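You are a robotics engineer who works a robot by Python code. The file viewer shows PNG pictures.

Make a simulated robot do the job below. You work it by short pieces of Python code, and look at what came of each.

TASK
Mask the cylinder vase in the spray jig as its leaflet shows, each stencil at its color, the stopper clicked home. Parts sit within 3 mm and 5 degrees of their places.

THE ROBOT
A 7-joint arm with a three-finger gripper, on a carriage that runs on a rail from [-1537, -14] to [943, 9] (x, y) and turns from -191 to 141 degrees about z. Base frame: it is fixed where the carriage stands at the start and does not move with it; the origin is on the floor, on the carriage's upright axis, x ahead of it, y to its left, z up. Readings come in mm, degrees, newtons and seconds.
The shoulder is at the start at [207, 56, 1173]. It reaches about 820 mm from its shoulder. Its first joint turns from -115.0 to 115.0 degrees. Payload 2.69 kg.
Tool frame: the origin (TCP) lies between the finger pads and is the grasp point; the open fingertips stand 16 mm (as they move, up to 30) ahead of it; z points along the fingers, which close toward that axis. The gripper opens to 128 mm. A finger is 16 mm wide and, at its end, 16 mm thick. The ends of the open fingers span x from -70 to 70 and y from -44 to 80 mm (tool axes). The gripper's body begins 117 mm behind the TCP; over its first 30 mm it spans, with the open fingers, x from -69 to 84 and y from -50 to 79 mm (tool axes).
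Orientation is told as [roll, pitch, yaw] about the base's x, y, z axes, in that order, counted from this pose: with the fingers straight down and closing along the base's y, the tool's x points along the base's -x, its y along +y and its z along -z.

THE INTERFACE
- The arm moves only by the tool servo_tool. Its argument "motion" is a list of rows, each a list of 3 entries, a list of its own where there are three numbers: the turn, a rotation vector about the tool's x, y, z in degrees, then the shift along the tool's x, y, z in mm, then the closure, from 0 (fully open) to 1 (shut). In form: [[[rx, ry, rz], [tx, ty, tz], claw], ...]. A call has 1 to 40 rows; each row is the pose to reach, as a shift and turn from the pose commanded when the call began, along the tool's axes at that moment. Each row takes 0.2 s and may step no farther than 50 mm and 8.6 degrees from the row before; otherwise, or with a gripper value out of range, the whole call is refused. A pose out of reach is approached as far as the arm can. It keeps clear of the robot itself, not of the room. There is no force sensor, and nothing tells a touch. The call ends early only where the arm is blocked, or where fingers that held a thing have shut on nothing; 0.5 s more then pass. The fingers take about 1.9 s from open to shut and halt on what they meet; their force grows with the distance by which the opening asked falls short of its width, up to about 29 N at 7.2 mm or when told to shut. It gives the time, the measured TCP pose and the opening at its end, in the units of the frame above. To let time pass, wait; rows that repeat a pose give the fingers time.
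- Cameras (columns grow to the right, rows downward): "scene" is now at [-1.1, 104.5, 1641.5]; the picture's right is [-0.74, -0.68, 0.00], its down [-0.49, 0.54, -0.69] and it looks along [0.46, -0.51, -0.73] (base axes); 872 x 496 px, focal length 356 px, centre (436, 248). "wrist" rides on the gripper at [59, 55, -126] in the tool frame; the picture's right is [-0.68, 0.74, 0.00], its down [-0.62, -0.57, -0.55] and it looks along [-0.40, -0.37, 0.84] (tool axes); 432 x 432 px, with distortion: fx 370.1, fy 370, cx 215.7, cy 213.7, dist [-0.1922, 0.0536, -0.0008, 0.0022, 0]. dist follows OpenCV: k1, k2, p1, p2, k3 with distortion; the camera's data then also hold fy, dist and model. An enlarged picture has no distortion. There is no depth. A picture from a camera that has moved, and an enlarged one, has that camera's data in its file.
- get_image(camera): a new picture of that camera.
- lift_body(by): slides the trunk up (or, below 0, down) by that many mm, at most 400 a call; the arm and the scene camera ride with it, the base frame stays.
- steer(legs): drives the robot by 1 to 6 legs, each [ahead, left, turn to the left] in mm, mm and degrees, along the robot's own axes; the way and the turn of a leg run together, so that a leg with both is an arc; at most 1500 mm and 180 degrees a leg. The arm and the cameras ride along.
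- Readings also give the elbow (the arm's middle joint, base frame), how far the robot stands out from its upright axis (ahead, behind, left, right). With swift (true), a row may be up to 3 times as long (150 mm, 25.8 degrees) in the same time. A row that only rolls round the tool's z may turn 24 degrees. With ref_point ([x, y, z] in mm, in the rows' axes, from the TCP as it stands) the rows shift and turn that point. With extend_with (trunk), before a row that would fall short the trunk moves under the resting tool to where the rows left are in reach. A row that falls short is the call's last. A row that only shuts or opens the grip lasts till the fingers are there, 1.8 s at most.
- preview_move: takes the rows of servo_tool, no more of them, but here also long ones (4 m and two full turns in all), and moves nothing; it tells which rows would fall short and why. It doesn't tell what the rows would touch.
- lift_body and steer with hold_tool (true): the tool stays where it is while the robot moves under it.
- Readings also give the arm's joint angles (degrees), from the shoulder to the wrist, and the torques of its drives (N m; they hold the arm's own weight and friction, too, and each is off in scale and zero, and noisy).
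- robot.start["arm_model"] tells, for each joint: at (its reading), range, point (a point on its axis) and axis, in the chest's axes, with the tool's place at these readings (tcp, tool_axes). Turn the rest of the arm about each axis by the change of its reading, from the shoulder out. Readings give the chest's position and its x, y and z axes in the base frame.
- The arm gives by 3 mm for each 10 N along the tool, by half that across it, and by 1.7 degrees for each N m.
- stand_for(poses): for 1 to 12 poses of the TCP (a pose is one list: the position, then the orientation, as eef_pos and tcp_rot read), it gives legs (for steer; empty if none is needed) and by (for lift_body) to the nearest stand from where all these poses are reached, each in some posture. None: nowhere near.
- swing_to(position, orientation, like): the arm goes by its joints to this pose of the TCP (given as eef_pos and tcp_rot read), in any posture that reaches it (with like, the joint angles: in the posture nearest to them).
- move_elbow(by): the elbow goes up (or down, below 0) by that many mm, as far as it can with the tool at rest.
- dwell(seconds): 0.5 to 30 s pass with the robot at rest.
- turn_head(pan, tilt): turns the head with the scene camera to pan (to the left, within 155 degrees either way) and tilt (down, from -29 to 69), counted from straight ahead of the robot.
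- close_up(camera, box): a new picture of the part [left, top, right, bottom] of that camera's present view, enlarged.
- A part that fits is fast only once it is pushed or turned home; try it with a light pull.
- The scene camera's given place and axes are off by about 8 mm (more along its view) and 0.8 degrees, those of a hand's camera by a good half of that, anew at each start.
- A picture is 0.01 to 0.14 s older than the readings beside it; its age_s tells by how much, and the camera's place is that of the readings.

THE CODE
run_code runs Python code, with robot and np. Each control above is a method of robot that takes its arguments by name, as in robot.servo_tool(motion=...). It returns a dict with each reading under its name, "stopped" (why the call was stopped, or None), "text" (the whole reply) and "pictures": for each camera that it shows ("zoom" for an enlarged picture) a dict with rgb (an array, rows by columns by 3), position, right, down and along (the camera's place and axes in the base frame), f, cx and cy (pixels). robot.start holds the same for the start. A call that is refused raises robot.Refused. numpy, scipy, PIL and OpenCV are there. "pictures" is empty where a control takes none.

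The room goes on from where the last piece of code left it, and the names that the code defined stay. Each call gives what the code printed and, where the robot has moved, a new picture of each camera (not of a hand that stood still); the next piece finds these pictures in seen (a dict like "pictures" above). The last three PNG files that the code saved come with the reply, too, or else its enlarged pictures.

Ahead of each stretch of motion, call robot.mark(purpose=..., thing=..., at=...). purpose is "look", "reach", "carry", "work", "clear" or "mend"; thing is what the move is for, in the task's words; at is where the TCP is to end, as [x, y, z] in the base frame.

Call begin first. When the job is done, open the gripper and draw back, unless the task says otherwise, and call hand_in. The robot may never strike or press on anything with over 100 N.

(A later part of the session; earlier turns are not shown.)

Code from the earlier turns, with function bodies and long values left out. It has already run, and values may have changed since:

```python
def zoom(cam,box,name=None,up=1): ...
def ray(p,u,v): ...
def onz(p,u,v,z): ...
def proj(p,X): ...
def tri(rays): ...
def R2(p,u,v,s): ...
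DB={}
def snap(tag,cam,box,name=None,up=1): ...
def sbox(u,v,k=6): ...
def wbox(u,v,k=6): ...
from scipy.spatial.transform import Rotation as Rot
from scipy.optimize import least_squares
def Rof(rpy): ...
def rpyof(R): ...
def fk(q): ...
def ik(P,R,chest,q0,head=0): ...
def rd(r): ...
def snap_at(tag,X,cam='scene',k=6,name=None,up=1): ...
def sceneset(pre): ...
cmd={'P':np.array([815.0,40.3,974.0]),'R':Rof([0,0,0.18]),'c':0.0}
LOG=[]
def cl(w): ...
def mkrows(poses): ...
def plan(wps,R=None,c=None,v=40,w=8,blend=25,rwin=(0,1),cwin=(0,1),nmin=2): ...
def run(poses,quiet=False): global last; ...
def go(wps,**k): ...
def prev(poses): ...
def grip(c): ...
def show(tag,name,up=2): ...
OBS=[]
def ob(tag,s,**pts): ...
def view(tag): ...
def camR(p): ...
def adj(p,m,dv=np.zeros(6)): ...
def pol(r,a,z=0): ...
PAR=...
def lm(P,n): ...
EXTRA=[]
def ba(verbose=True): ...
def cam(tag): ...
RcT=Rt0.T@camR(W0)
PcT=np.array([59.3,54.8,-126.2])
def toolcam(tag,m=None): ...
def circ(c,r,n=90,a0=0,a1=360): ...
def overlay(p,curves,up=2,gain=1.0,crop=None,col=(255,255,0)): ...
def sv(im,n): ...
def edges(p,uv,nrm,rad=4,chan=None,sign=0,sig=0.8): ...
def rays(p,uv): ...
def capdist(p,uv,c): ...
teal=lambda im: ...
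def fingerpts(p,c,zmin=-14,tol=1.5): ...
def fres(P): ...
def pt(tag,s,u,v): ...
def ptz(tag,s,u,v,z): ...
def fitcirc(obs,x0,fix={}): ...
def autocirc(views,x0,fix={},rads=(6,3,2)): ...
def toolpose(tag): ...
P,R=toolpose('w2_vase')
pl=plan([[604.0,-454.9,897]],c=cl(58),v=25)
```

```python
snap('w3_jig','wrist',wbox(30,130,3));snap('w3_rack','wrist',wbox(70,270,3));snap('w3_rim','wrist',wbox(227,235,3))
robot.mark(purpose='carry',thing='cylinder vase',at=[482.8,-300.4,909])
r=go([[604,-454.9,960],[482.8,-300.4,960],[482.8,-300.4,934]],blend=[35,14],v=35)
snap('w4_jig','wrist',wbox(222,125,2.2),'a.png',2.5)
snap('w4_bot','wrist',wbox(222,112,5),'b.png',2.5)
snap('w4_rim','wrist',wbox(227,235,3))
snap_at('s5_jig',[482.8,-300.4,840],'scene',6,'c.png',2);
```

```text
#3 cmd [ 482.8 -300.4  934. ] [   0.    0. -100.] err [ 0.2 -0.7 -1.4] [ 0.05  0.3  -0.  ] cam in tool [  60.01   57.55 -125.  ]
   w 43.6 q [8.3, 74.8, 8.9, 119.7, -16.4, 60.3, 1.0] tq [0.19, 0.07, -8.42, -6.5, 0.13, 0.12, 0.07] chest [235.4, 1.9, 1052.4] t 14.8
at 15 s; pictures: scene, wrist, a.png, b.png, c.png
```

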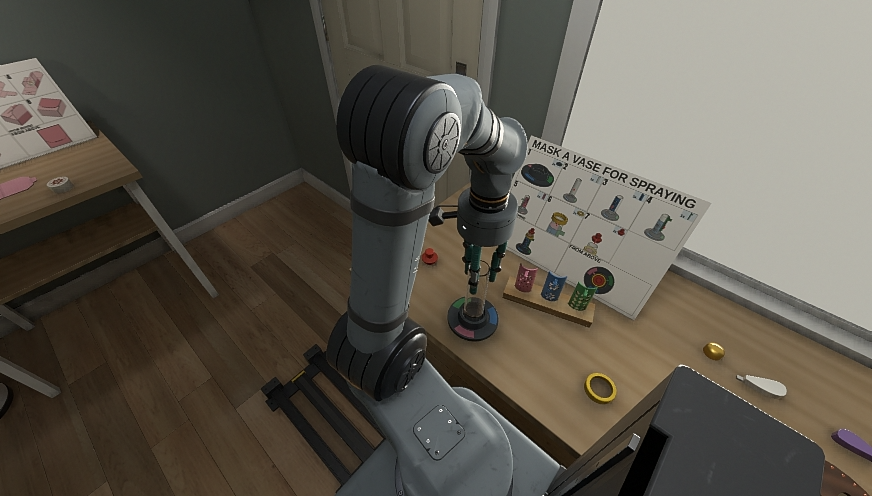

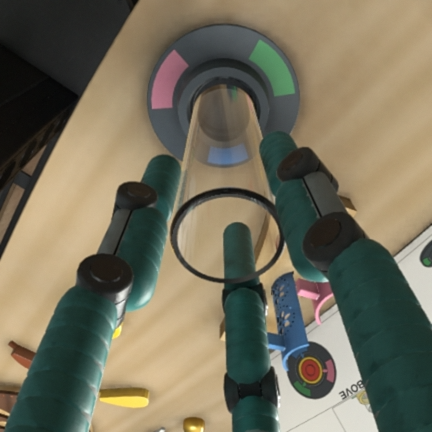

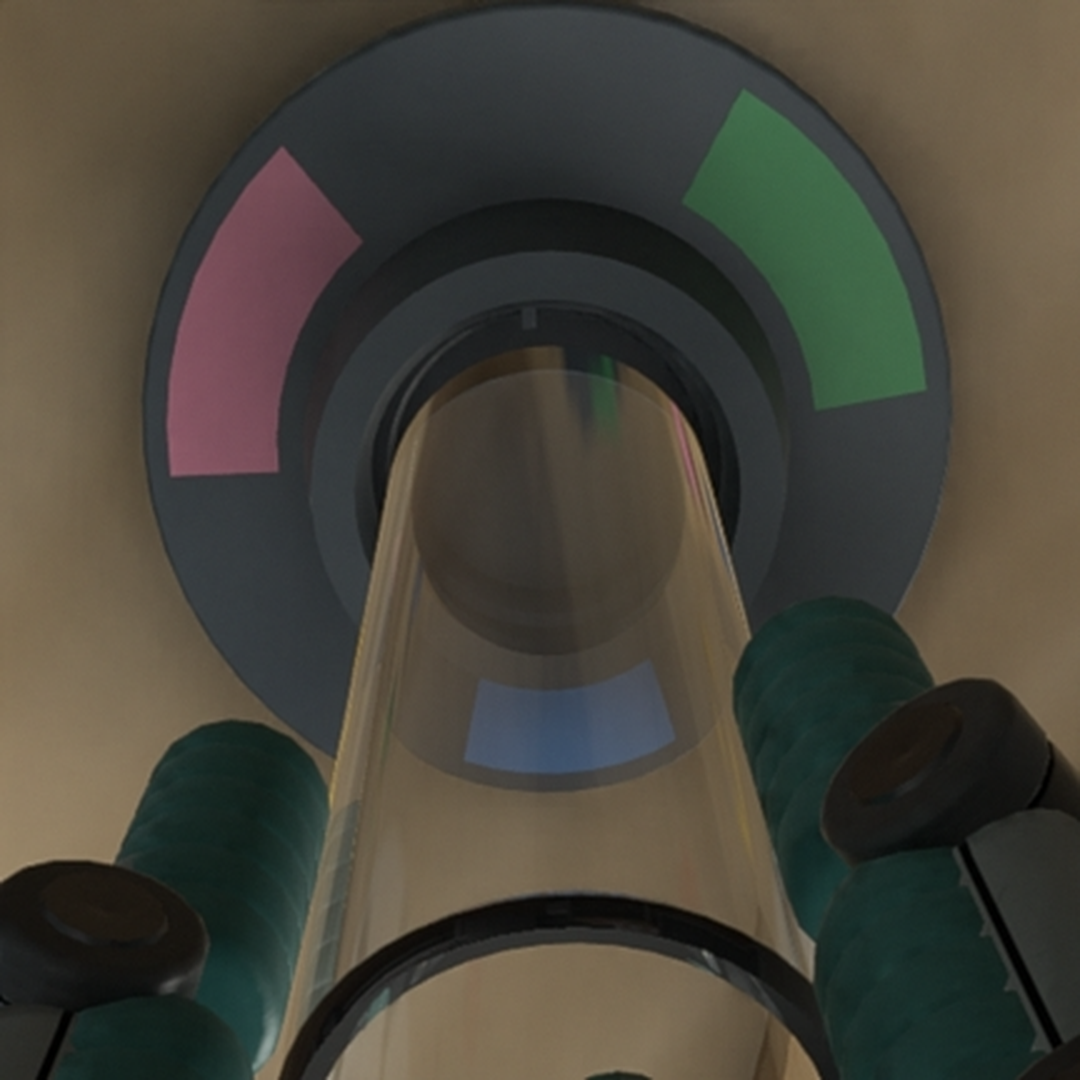

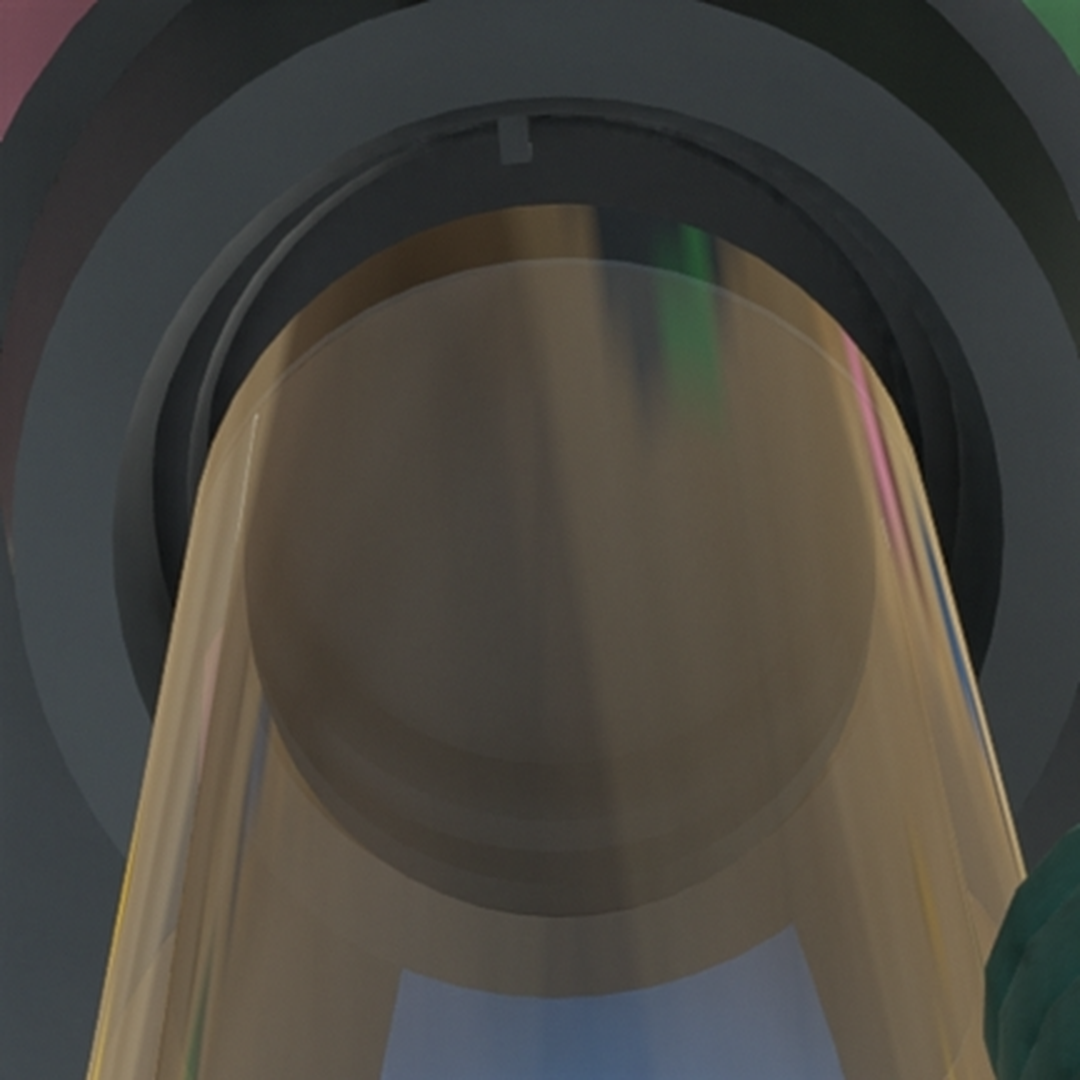

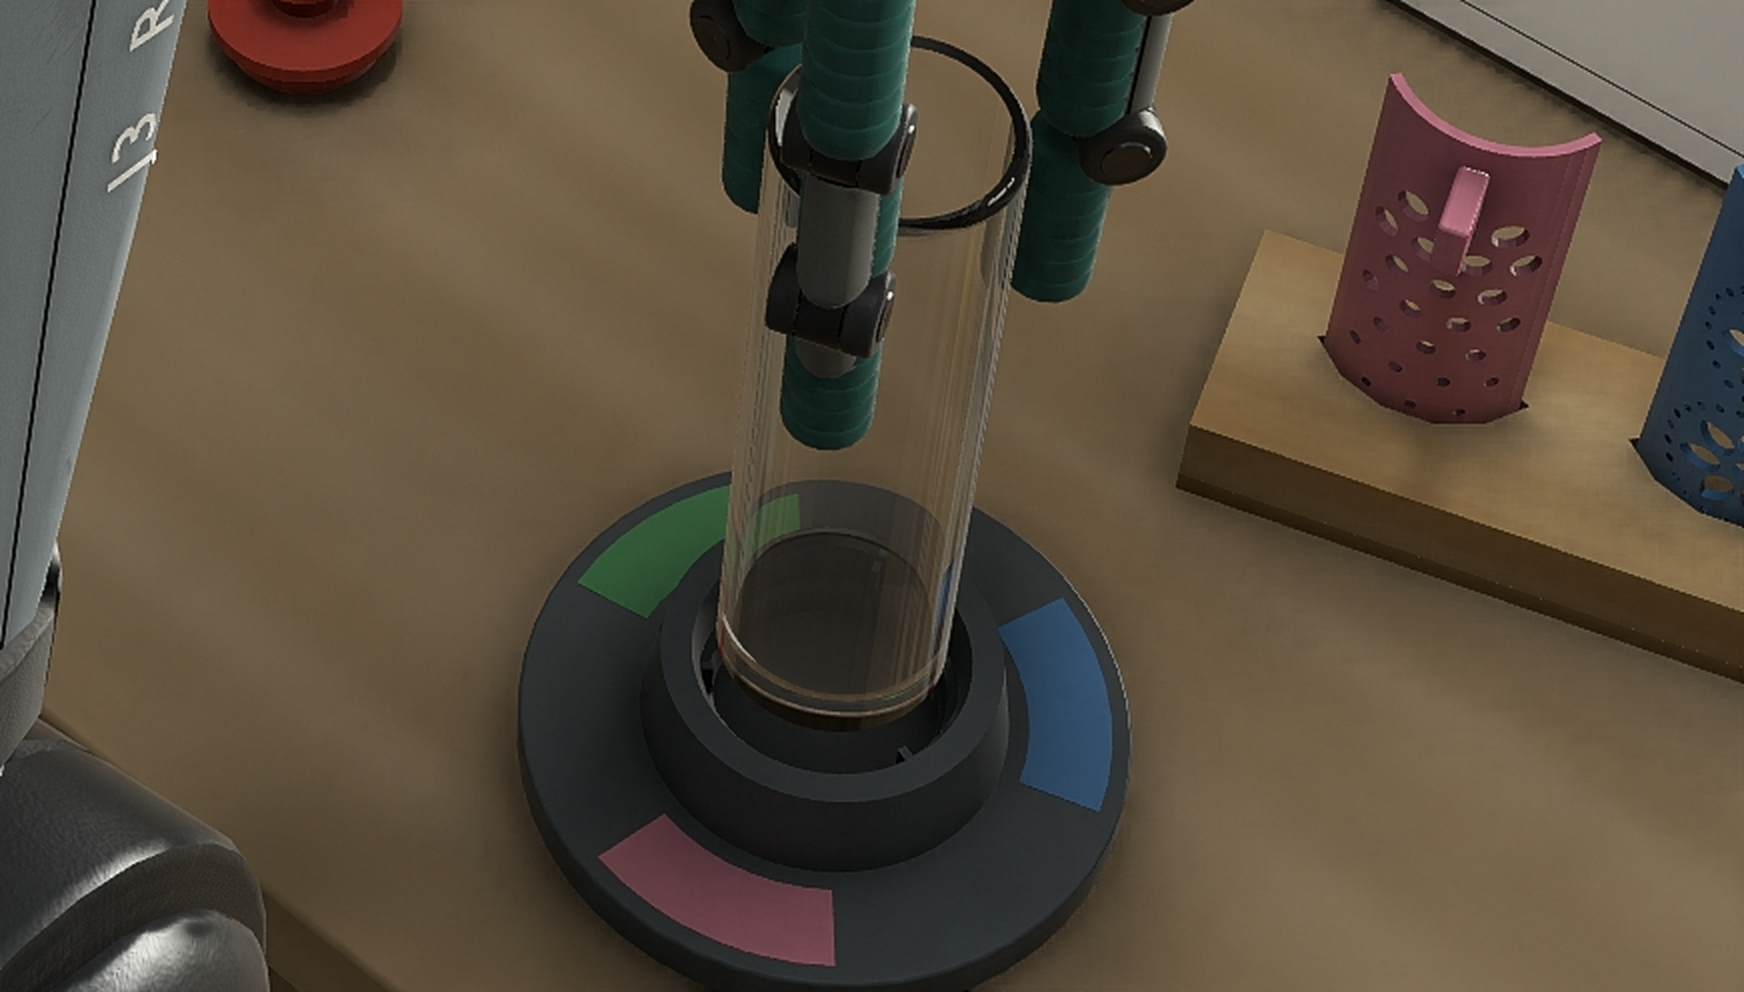

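```python
snap('w4_st','wrist',wbox(305,325,3.5),'a.png',2.5)
ob('w4_jig',2.2*0+2.5,Jpom=(282,146),Jpim=(363,240),Jpop=(170,476),Jpip=(279,471),Jgop=(743,88),Jgip=(682,202),Jgom=(926,390),Jgim=(815,410))
ob('s5_jig',2,Jgop=(577,583),Jgip=(646,617),Jpom=(598,856),Jpim=(665,814),Jpop=(835,965),Jpip=(832,890),Jbom=(1100,811),Jbim=(1020,781),Jbop=(1063,598),Ra=(1190,424),Rb=(1266,230),Ta=(1176,487))
import inspect
VCMD={'w1':0,'w2':1,'w3':2,'w4':3}
def ba(verbose=True):
    for t,n,u,v in OBS:
        PAR.setdefault('v'+view(t),np.zeros(6))
        if n[0] in 'LS' and n not in PAR:
            X=onz(DB[t],u,v,790);PAR[n]=X[:2] if (n[0]=='S' and n!='Stop') else X
    keys=list(PAR);sz=np.cumsum([0]+[len(PAR[k]) for k in keys])
    tags={}
    for t,n,u,v in OBS: tags.setdefault(t,[]).append((n,u,v))
    rep={view(t):t for t in tags}
    def un(x): return {k:x[sz[i]:sz[i+1]] for i,k in enumerate(keys)}
    names={o[1] for o in OBS}
    def f(x):
        P=un(x);res=[];Lm={n:lm(P,n) for n in names}
        for t,L in tags.items():
            c=adj(DB[t],P['m'+t[0]],P['v'+view(t)])
            res.append(((proj(c,np.array([Lm[n] for n,_,_ in L]))-[(u,v) for _,u,v in L])/0.35).ravel())
        res.append(P['ms']/[6,6,10,.6,.6,.6]);res.append(P['mw']/[3,3,5,.35,.35,.35])
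        for k in keys:
            if k[:2]=='vs': res.append(P[k]/[.3,.3,.3,.03,.03,.03])
            if k[:2]=='vw':
                res.append(P[k]/[.9,.9,.9,.15,.15,.15])
                if k[1:] in VCMD:
                    q=adj(DB[rep[k[1:]]],np.zeros(6),P[k]);R=camR(q)@RcT.T;L=LOG[VCMD[k[1:]]]
                    res.append((q['position']-R@PcT-L['P'])/.6);res.append(Rot.from_matrix(R@L['R'].T).as_rotvec(degrees=True)/.2)
        for e in EXTRA: res.append(e(P))
        return np.concatenate(res)
    s=least_squares(f,np.concatenate([PAR[k] for k in keys]),loss='soft_l1',f_scale=2)
    PAR.update(un(s.x));sd=un(np.sqrt(np.diag(np.linalg.pinv(s.jac.T@s.jac))))
    if verbose:
        for k in keys:
            if k[0] in 'mjzvf' or k=='Stop': print(k,PAR[k],'+-',sd[k])
        e=s.fun[:2*len(OBS)]*.35;print('rms',np.sqrt((e**2).mean()))
ba()
J=PAR['jig'];P,R=toolpose('w4_jig');print('tool',P,rpyof(R))
wb=[(570,204),(400,243),(290,322),(230,405),(750,256),(850,338),(895,405)]
sb=[(843,731),(780,716),(740,682),(900,718),(932,690)]
print(fitcirc([('w4_bot',2.5,wb),('s5_jig',2,sb)],[482,-300,801,22]))
x,e=autocirc([('w4_bot',-30,105),('s5_jig',60,185)],[482.6,-300.4,801,22],rads=(4,3,2));print(x,e,x[:2]-J[:2])
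print('collar',autocirc([('w4_bot',-60,135),('s5_jig',30,210)],[J[0],J[1],J[2]+19.8,26.9],rads=(3,2)))
print('rim in',autocirc([('w4_rim',0,360),('s5_jig',200,290)],[P[0],P[1],P[2]+17.7,19],rads=(6,3,2)))
sv(np.hstack([overlay(cam('w4_bot'),[circ(x[:3],x[3])],2,1.5),overlay(cam('s5_jig'),[circ(x[:3],x[3])],4,1.5,[310,220,526,436])]),'b.png')
```

```text
ms [ 2.01  3.73 11.84  0.5   0.28  0.32] +- [1.03 1.38 1.47 0.07 0.06 0.06]
mw [-4.56 -1.7  -1.11  0.36 -0.14 -0.26] +- [0.26 0.57 1.02 0.07 0.08 0.04]
jig [ 483.04 -300.28  776.92  104.12   39.95   55.94   26.02] +- [0.45 0.46 1.26 0.07 0.07 0.09 0.02]
zt [764.81 786.47] +- [1.28 1.26]
vs0 [-0.02  0.01  0.01  0.01 -0.01 -0.01] +- [0.28 0.28 0.28 0.02 0.02 0.02]
vs1 [-0.06  0.02  0.03  0.    0.01 -0.  ] +- [0.27 0.26 0.26 0.02 0.02 0.02]
vs2 [ 0.06 -0.03 -0.04 -0.01  0.01  0.01] +- [0.27 0.25 0.26 0.02 0.02 0.02]
vw1 [ 0.17  0.57  0.08 -0.18  0.1  -0.01] +- [0.45 0.44 0.48 0.08 0.08 0.06]
Stop [ 685.17 -368.42  802.83] +- [0.76 0.9  1.59]
vw0 [ 0.4  -0.35 -0.46 -0.12 -0.08 -0.01] +- [0.83 0.77 0.77 0.1  0.1  0.09]
fing [71.91  7.79  7.94] +- [0.28 0.97 0.04]
vw2 [ 0.03  0.   -0.46 -0.11  0.06 -0.07] +- [0.42 0.48 0.42 0.08 0.08 0.07]
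vw4 [-1.85 -0.08  0.64 -0.02 -0.03  0.02] +- [0.57 0.48 0.42 0.1  0.11 0.07]
vs5 [ 0.02  0.   -0.01 -0.01 -0.    0.  ] +- [0.27 0.26 0.28 0.02 0.02 0.02]
rms 0.319068528861307
tool [ 483.37 -300.19  933.62] [ -0.22   0.03 -99.94]
(array([ 483.31, -300.11,  803.71,   22.17]), 0.04)
[ 483.47 -299.96  803.16   21.98] 0.01 [0.43 0.33]
collar (array([ 483.03, -300.18,  796.69,   26.87]), 0.03)
rim in (array([ 483.33, -300.19,  950.49,   18.87]), 0.04)
at 15 s; pictures: a.png, b.png
```

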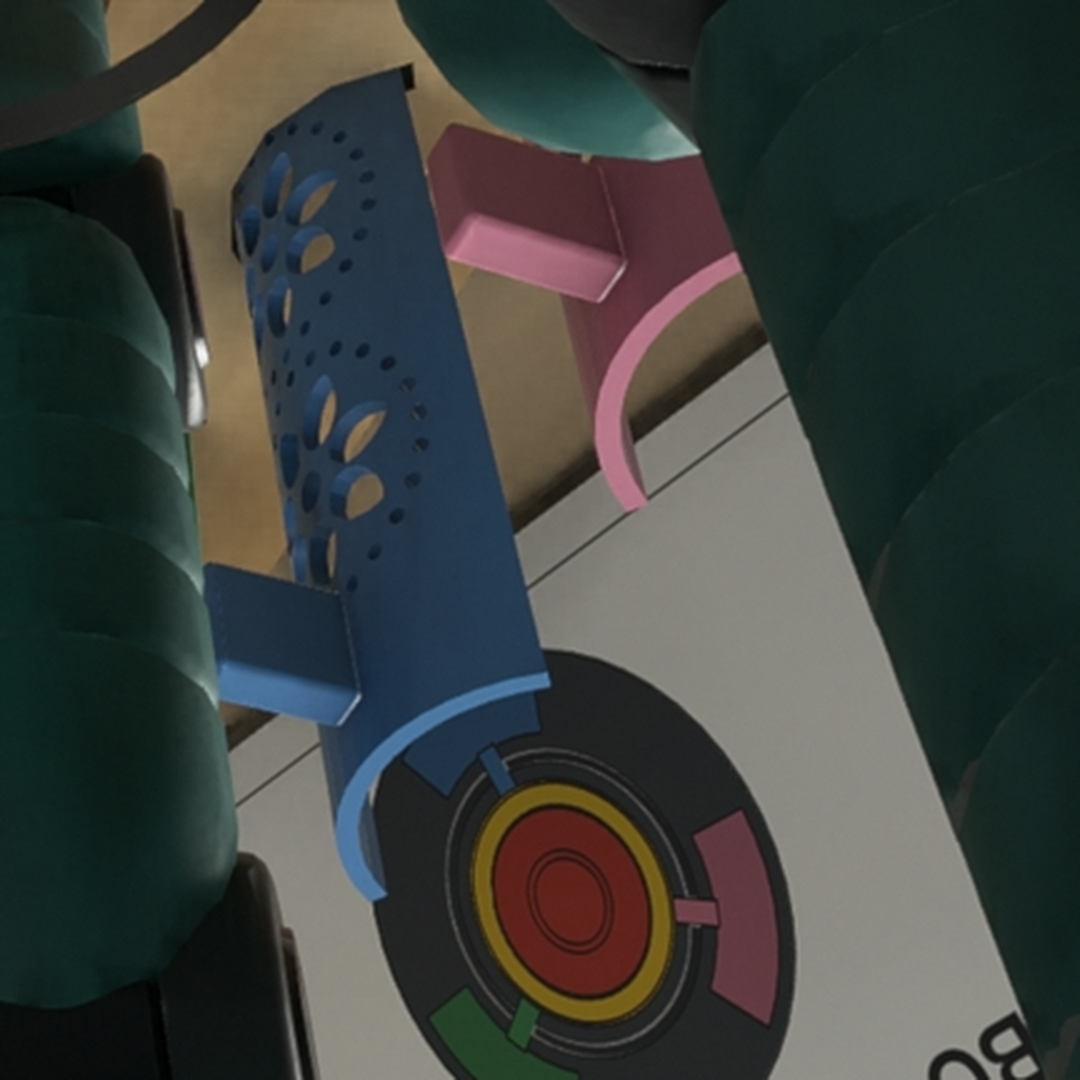

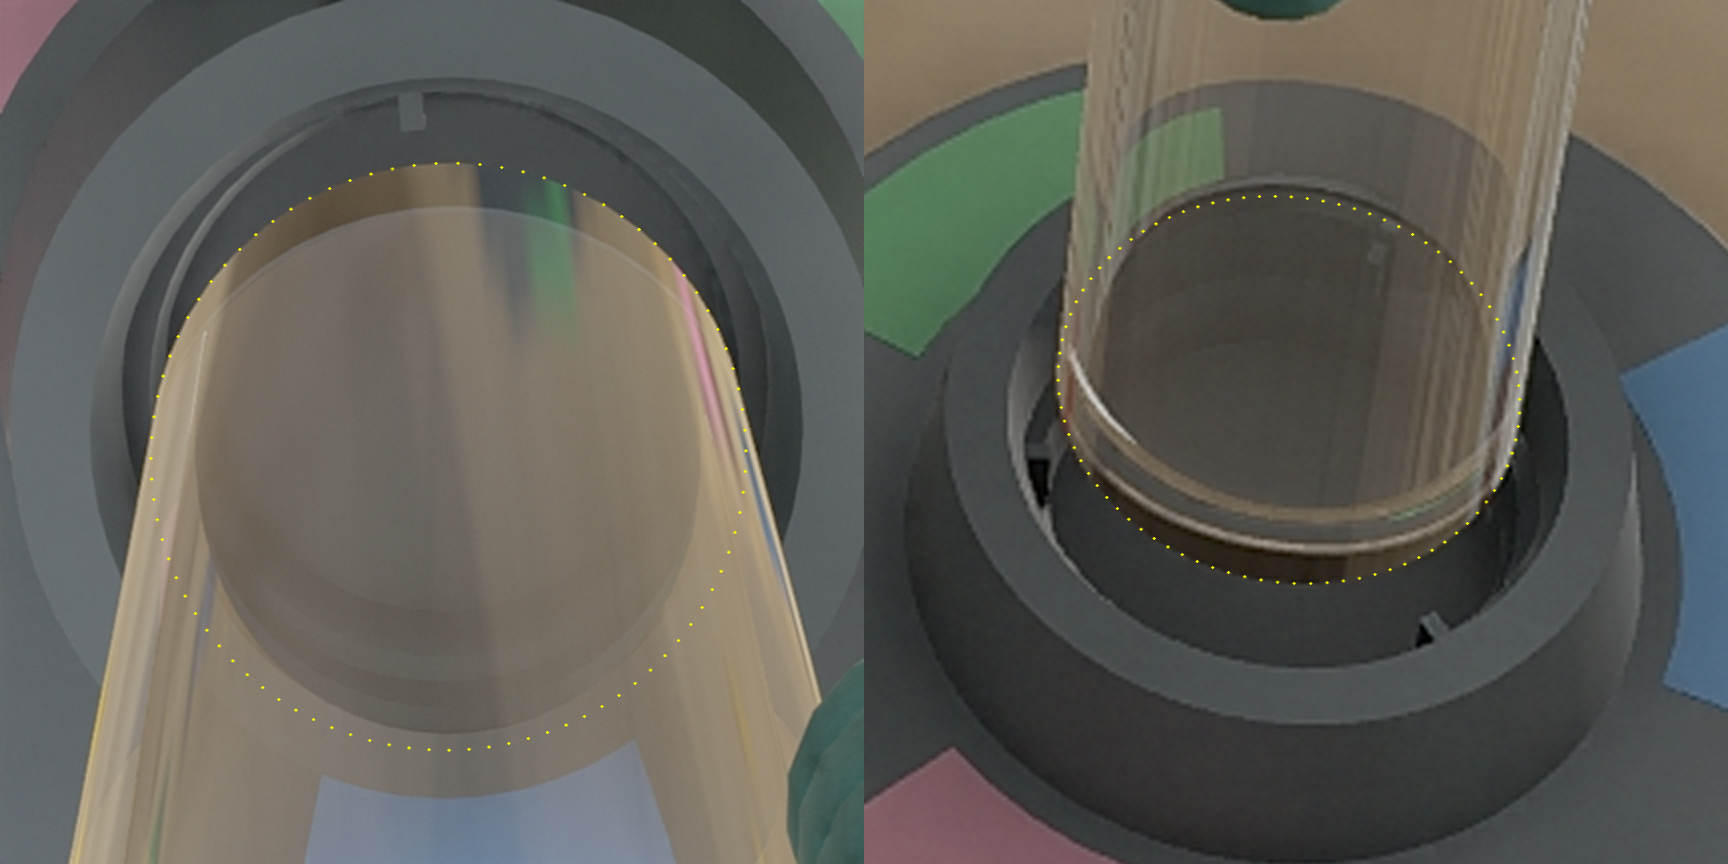

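```python
robot.mark(purpose='carry',thing='cylinder vase',at=[482.4,-300.65,909])
r=run([(np.array([482.4,-300.65,z]),cmd['R'],cmd['c']) for z in (932.5,930,927.5,925,922,919,916,913,910.5,909.0)])
snap('w5_jig','wrist',wbox(222,125,2),'a.png',2.5)
snap('w5_rim','wrist',wbox(227,235,3))
snap_at('s6_jig',[482.8,-300.4,840],'scene',6,'c.png',2)
print('rim',autocirc([('s6_jig',200,290)],[483,-300.3,925.7,18.87],{0:483.0,1:-300.35,3:18.87},rads=(3,2)))
for t in ('w4_rim','w5_rim'): print(autocirc([(toolcam(t),0,360)],[0,0,-17,18.87],{3:18.87}))
```

```text
#4 cmd [ 482.4  -300.65  909.  ] [   0.    0. -100.] err [-1.   -0.25 -1.  ] [-0.06  0.21 -0.1 ] cam in tool [  59.29   54.33 -125.7 ]
   w 43.6 q [7.4, 76.1, 12.0, 122.5, -14.2, 53.2, 2.8] tq [0.2, 0.02, -9.12, -6.03, 0.11, 0.07, 0.0] chest [235.4, 1.8, 1052.4] t 17.3
rim (array([ 483.  , -300.35,  925.14,   18.87]), 0.22)
(array([ -0.03,  -0.07, -16.9 ,  18.87]), 0.03)
(array([ -0.03,  -0.07, -16.91,  18.87]), 0.03)
at 17 s; pictures: scene, wrist, a.png, c.png
```

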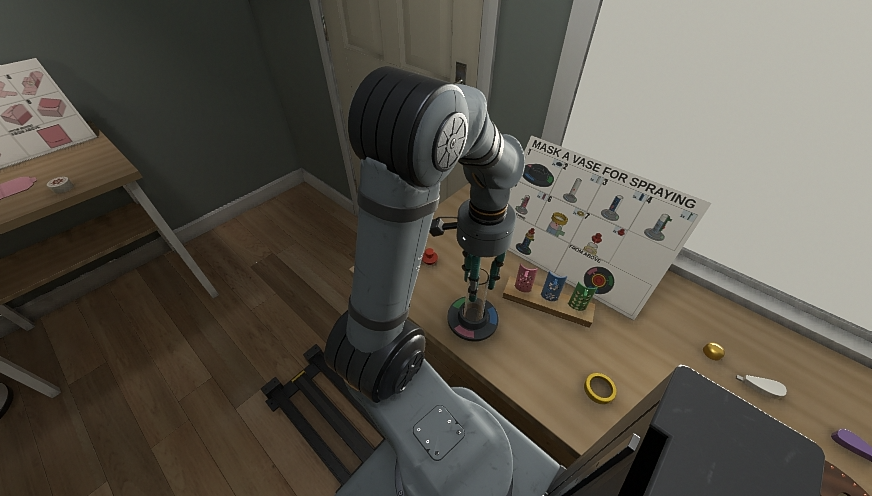

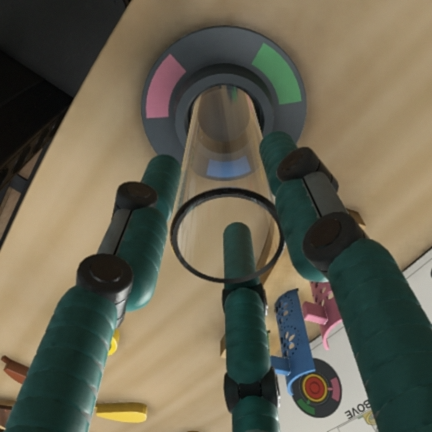

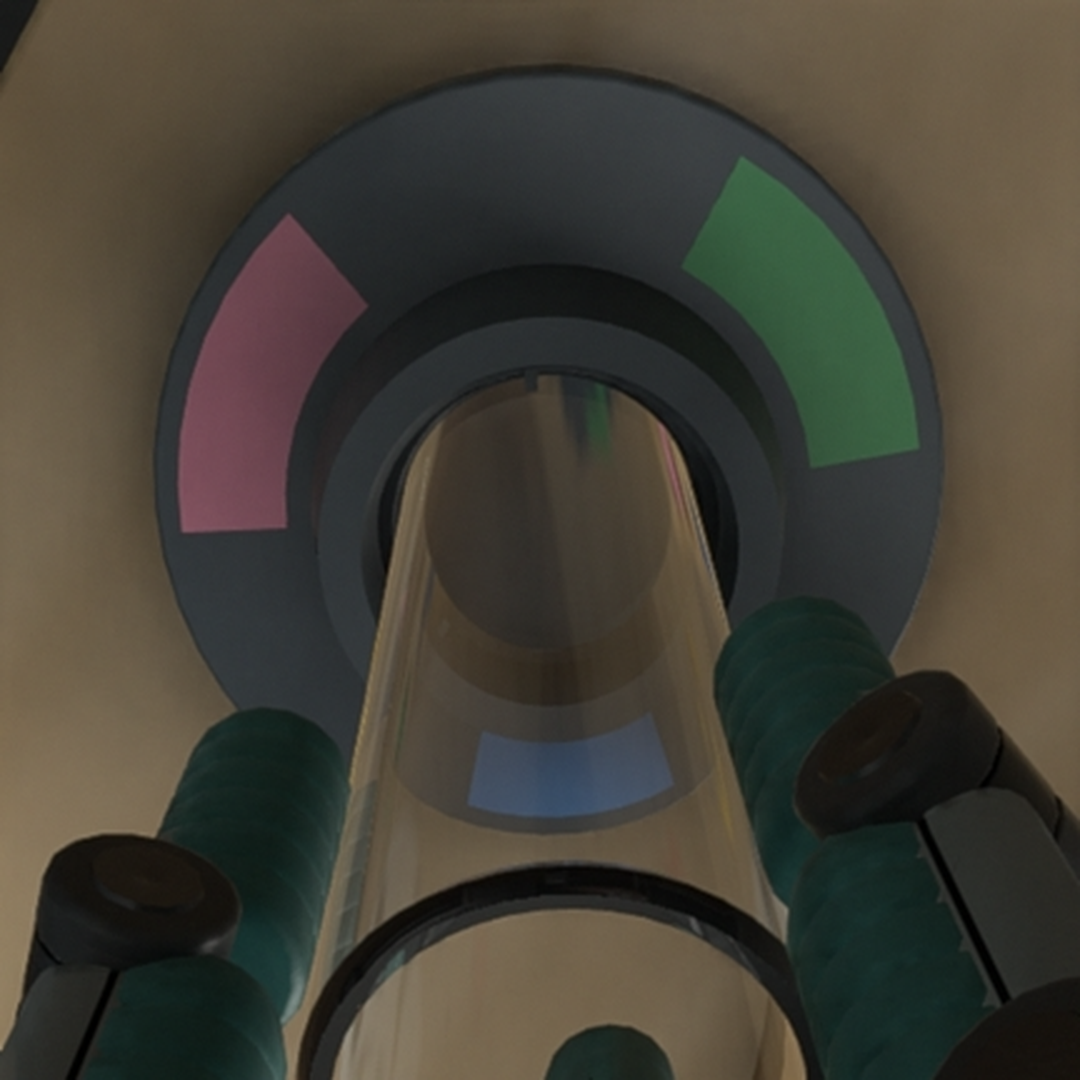

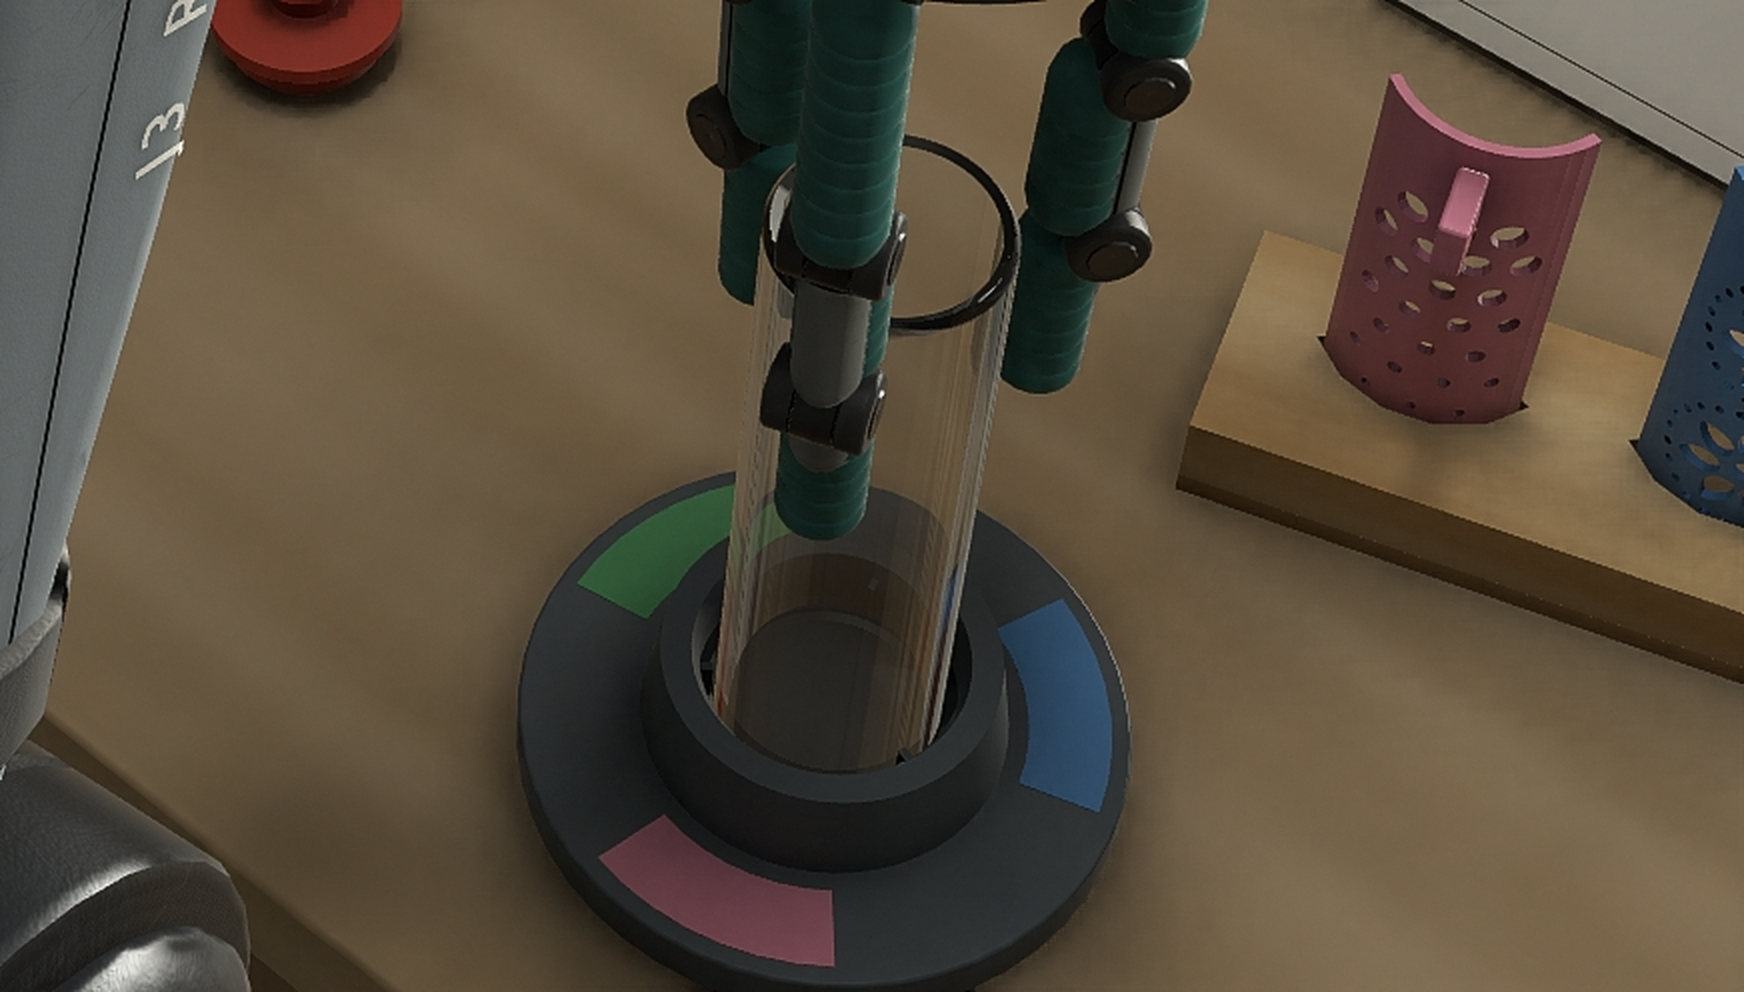

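```python
snap('w5_st','wrist',wbox(310,335,3.5))
ob('w5_jig',2.5,Jpom=(289,212),Jpim=(368,306),Jpop=(181,533),Jpip=(287,527),Jgop=(741,156),Jgip=(682,267),Jgom=(919,448),Jgim=(811,467));VCMD['w5']=4
ob('w4_st',2.5,Sb1=(412,63))
ba(False);J=PAR['jig'];print(J,toolpose('w5_jig')[0],toolpose('w4_jig')[0])
SO={'b':[('w2_st',2.5,dict(om=(611,360),im=(619,375),op=(563,602),ip=(574,594),tm=(351,360),tp=(345,389),bm=(397,264))),
        ('s2_rack',2,dict(om=(883,157),im=(894,153),op=(1104,224),ip=(1096,217),tm=(942,315),tp=(972,321),bm=(926,357),bp=(956,363))),
        ('w4_st',2.5,dict(om=(548,673),im=(550,686),op=(371,901),ip=(387,895)))],
    'g':[('w2_st',2.5,dict(om=(497,726),im=(504,739),op=(461,922),ip=(471,916),tm=(272,706),tp=(267,731),bm=(323,609))),
        ('s2_rack',2,dict(om=(1237,283),im=(1248,280),op=(1470,354),ip=(1462,347),tm=(1305,450),tp=(1336,457))),
        ('w1_rack',2.5,dict(om=(324,909),im=(322,917)))],
    'p':[('w4_st',2.5,dict(op=(629,512),ip=(649,503),tm=(470,213),tp=(443,258),bm=(450,121))),
        ('s2_rack',2,dict(om=(537,66),im=(547,62),op=(750,128),ip=(742,121),tm=(587,218),tp=(616,224))),
        ('w1_rack',2.5,dict(om=(746,633),im=(745,643)))]}
SH=dict(ri=22.3,ro=24.8,th=55.,rt=43.,t=6.,z1=12.,z2=30.)
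def Tof(x): return np.array(x[:3]),Rot.from_rotvec(np.radians([x[3],x[4],0])).as_matrix()@Rot.from_euler('z',x[5],degrees=True).as_matrix()
def spt(n,S):
    sg=1 if n[1]=='p' else -1
    if n[0] in 'oi': return pol(S['r'+n[0]],sg*S['th'])
    return np.array([S['rt'],sg*S['t']/2,-S['z1' if n[0]=='t' else 'z2']])
def f(x):
    S=dict(zip(SH,x[12:]));res=[]
    for i,k in enumerate('bgp'):
        y=x[4*i:4*i+4];o,R=Tof([*y[:3],0,0,y[3]])
        for t,s,d in SO[k]:
            c=cam(t)
            for n,uv in d.items(): res.append(proj(c,o+R@spt(n,S))-(np.array(uv)+.3)/s)
    return np.concatenate(res)
s=least_squares(f,np.r_[380,-470,870,110,320,-490,870,110,440,-450,870,110,list(SH.values())],loss='soft_l1')
print(s.x[:12].reshape(3,4),dict(zip(SH,s.x[12:].round(2))),np.abs(s.fun).mean())
SH=dict(zip(SH,s.x[12:]));ST={k:np.array([*s.x[4*i:4*i+3],0,0,s.x[4*i+3]]) for i,k in enumerate('bgp')}
def line(a,b,n=12): return np.linspace(np.array(a,float),np.array(b,float),n)
def smodel(x,H=100,S=None):
    S=S or SH;o,R=Tof(x) if len(x)==6 else x;th=S['th'];C=[circ([0,0,0],S['ro'],25,-th,th),circ([0,0,0],S['ri'],25,-th,th),circ([0,0,-H],S['ro'],25,-th,th)]
    for sg in(1,-1):
        C.append(line(pol(S['ro'],sg*th),pol(S['ro'],sg*th,-H),25))
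        y=sg*S['t']/2
        C+=[line([S['ro'],y,-S['z1']],[S['rt'],y,-S['z1']]),line([S['rt'],y,-S['z1']],[S['rt'],y,-S['z2']]),line([S['ro'],y,-S['z2']],[S['rt'],y,-S['z2']])]
    return [o+c@R.T for c in C]
allc=sum([smodel(ST[k],ST[k][2]-PAR['zt'][1]) for k in 'bgp'],[])
sv(np.hstack([overlay(cam(t),allc,2,1.3) for t in ('w2_st','w5_st')]),'a.png');sv(overlay(cam('s2_rack'),allc,2,1.3),'b.png')
```

```text
[ 483.06 -300.38  776.97  104.13   39.94   55.95   26.02] [ 482.2  -300.52  908.72] [ 483.41 -300.19  933.69]
[[ 381.47 -474.26  874.6   108.65]
 [ 317.84 -490.95  874.33  108.23]
 [ 442.19 -449.89  874.81  108.43]] {'ri': np.float64(22.34), 'ro': np.float64(24.43), 'th': np.float64(56.76), 'rt': np.float64(39.98), 't': np.float64(5.46), 'z1': np.float64(7.66), 'z2': np.float64(20.24)} 0.5904566495644259
at 17 s; pictures: a.png, b.png
```

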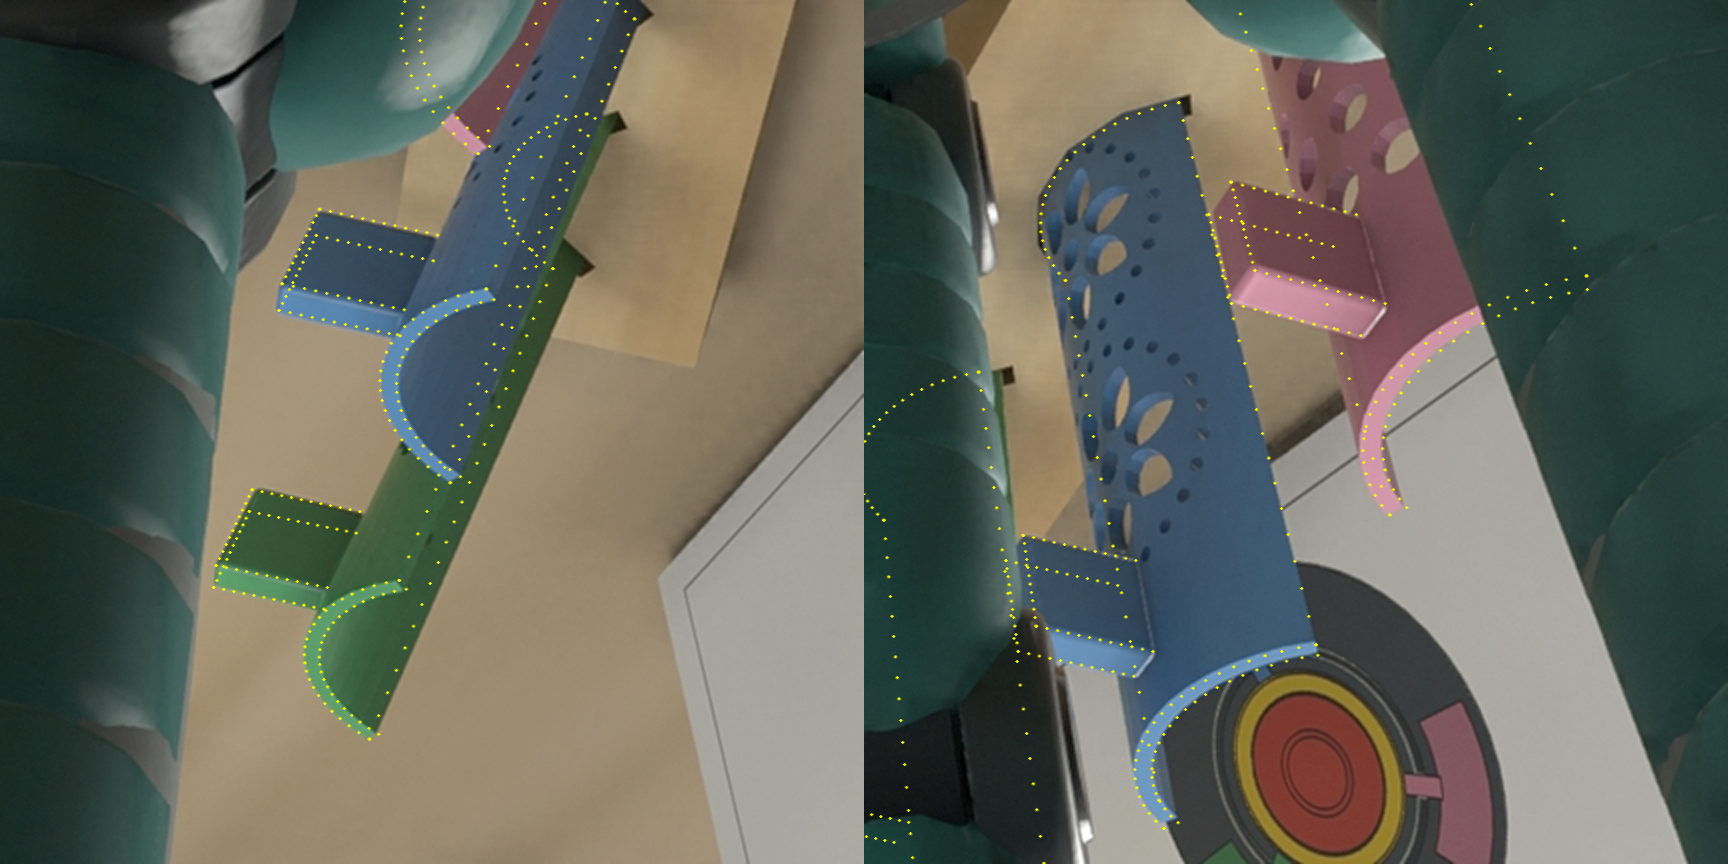

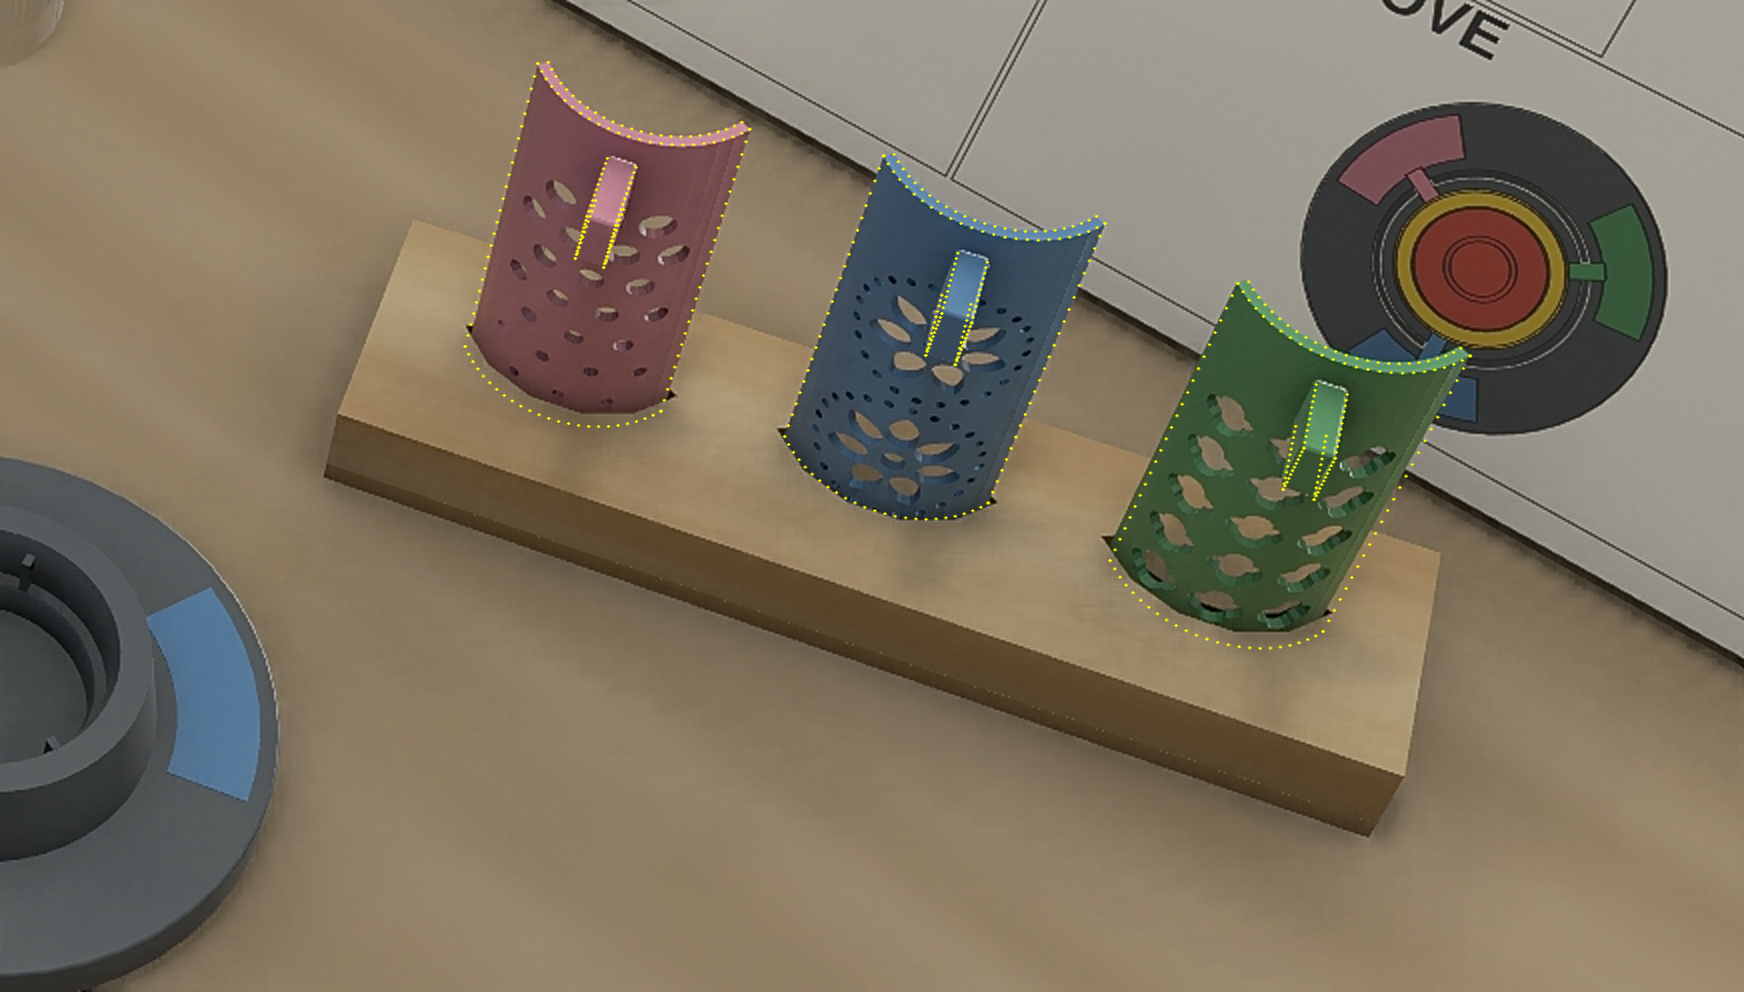

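```python
def fitfing(tags,rho,z):
    x=np.array([rho,z],float)
    for tol in (2.5,1.0):
        D=[]
        for t,a in tags:
            D.append((toolcam(t),a,fingerpts(toolcam(t),pol(x[0],a,x[1]),x[1]-12,tol)))
        s=least_squares(lambda x:np.concatenate([capdist(p,uv,pol(x[0],a,x[1]))[0]-7.94 for p,a,uv in D]),x,loss='soft_l1',f_scale=.2);x=s.x
    return x,np.abs(s.fun).mean(),len(s.fun)
F=[fitfing([('w0_f2',330),('w0_f1',210),('w0_f3',90)],72,7),fitfing([('w2_rack',330),('w2_f1',210),('w2_f3',90)],50.5,18),fitfing([('w3_vase',330),('w3_vase',90)],29.8,21)]
print(F)
A=np.array([f_[0] for f_ in F]);sol=np.linalg.solve(np.c_[2*A,np.ones(3)],(A**2).sum(1));Lk=np.sqrt(sol[2]+sol[0]**2+sol[1]**2);print(sol[:2],Lk)
def ztip(w): return sol[1]+np.sqrt(Lk**2-(w/2+8-sol[0])**2)+8
print([(w,round(ztip(w),1)) for w in (0,9,22,30,44,60,70,85,100,128)])
def Ry(a): return Rot.from_euler('y',a,degrees=True).as_matrix()
def Rz(a): return Rot.from_euler('z',a,degrees=True).as_matrix()
GR=Ry(6)@Rof([0,0,-210])
GP=np.array([39.6,0,-14])-GR[:,2]*(ztip(9)-18)
o,R=Tof(ST['b']);Pg,Rg=o+R@GP,R@GR;print(Pg,rpyof(Rg))
for k,a in (('b',224.1),('g',-15.9),('p',104.1)):
    o2,R2_=Tof([J[0],J[1],891+20,0,0,a]);print(k,ik(o2+R2_@GP,R2_@GR,np.array([235,2,1052]),np.array([7,76,12,120,-14,53,{'b':-120,'g':120,'p':0}[k]])))
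```

```text
[(array([71.86,  7.74]), np.float64(0.1117844893538332), 114), (array([50.39, 18.89]), np.float64(0.10191345945842276), 117), (array([29.73, 21.96]), np.float64(0.0714505654366655), 44)]
[ 30.1  -46.45] 68.41509571566506
[(0, np.float64(26.3)), (9, np.float64(27.7)), (22, np.float64(29.1)), (30, np.float64(29.6)), (44, np.float64(30.0)), (60, np.float64(29.5)), (70, np.float64(28.7)), (85, np.float64(26.9)), (100, np.float64(24.0)), (128, np.float64(15.6))]
[ 368.48 -435.78  870.2 ] [   3.01   -5.19 -101.48]
b (array([  15.53,   76.93,   16.33,  116.49,  -10.98,   60.41, -126.22]), np.float64(0.000617857322199706))
g (array([  3.9 ,  68.48,  19.15, 111.94, -22.83,  61.3 , 141.02]), np.float64(0.0012703264543808383))
p (array([  0.88,  85.63,   3.4 , 135.18,  -8.77,  41.26,   7.24]), np.float64(0.0012385557866854665))
at 17 s; pictures: none, as the robot has not moved
```

```python
robot.mark(purpose='clear',thing='cylinder vase',at=[482.4,-300.65,972])
grip(cl(62))
Ppre=Pg-Rg[:,2]*38
robot.mark(purpose='reach',thing='blue stencil',at=Pg.tolist())
r=go([[482.4,-300.65,990],Pg-Rg[:,2]*100,Ppre],R=Rg,c=cl(28),blend=[22,35],rwin=(.3,.9),cwin=(.5,.95),v=35)
snap('w6_st','wrist',wbox(235,165,2.5),'a.png',2.5)
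snap_at('s7_st',[381,-460,850],'scene',6,'b.png',2)
snap_at('s7_jig',[482.8,-300.4,850],'scene',6,'c.png',2);VCMD['w6']=len(LOG)-1
```

```text
#5 cmd [ 482.4  -300.65  909.  ] [   0.    0. -100.] err [-1.1  -0.15 -1.  ] [-0.06  0.21 -0.1 ] cam in tool [  59.37   54.21 -125.7 ]
   w 62.0 q [7.4, 76.2, 12.0, 122.5, -14.2, 53.2, 2.8] tq [0.8, -0.61, -8.53, -6.21, 0.04, 0.18, 0.02] chest [235.4, 1.8, 1052.4] t 18.0
#6 cmd [ 367.21 -432.02  908.  ] [   3.01   -5.19 -101.48] err [-0.71  1.12 -0.6 ] [ 0.27 -0.15 -0.01] cam in tool [  59.43   52.8  -125.91]
   w 27.6 q [22.0, 81.7, 24.7, 102.7, -10.4, 55.9, -19.9] tq [0.07, 0.08, -12.0, -6.4, 0.25, -0.03, 0.06] chest [234.1, 2.7, 1053.2] t 20.7
at 21 s; pictures: scene, wrist, a.png, b.png, c.png
```

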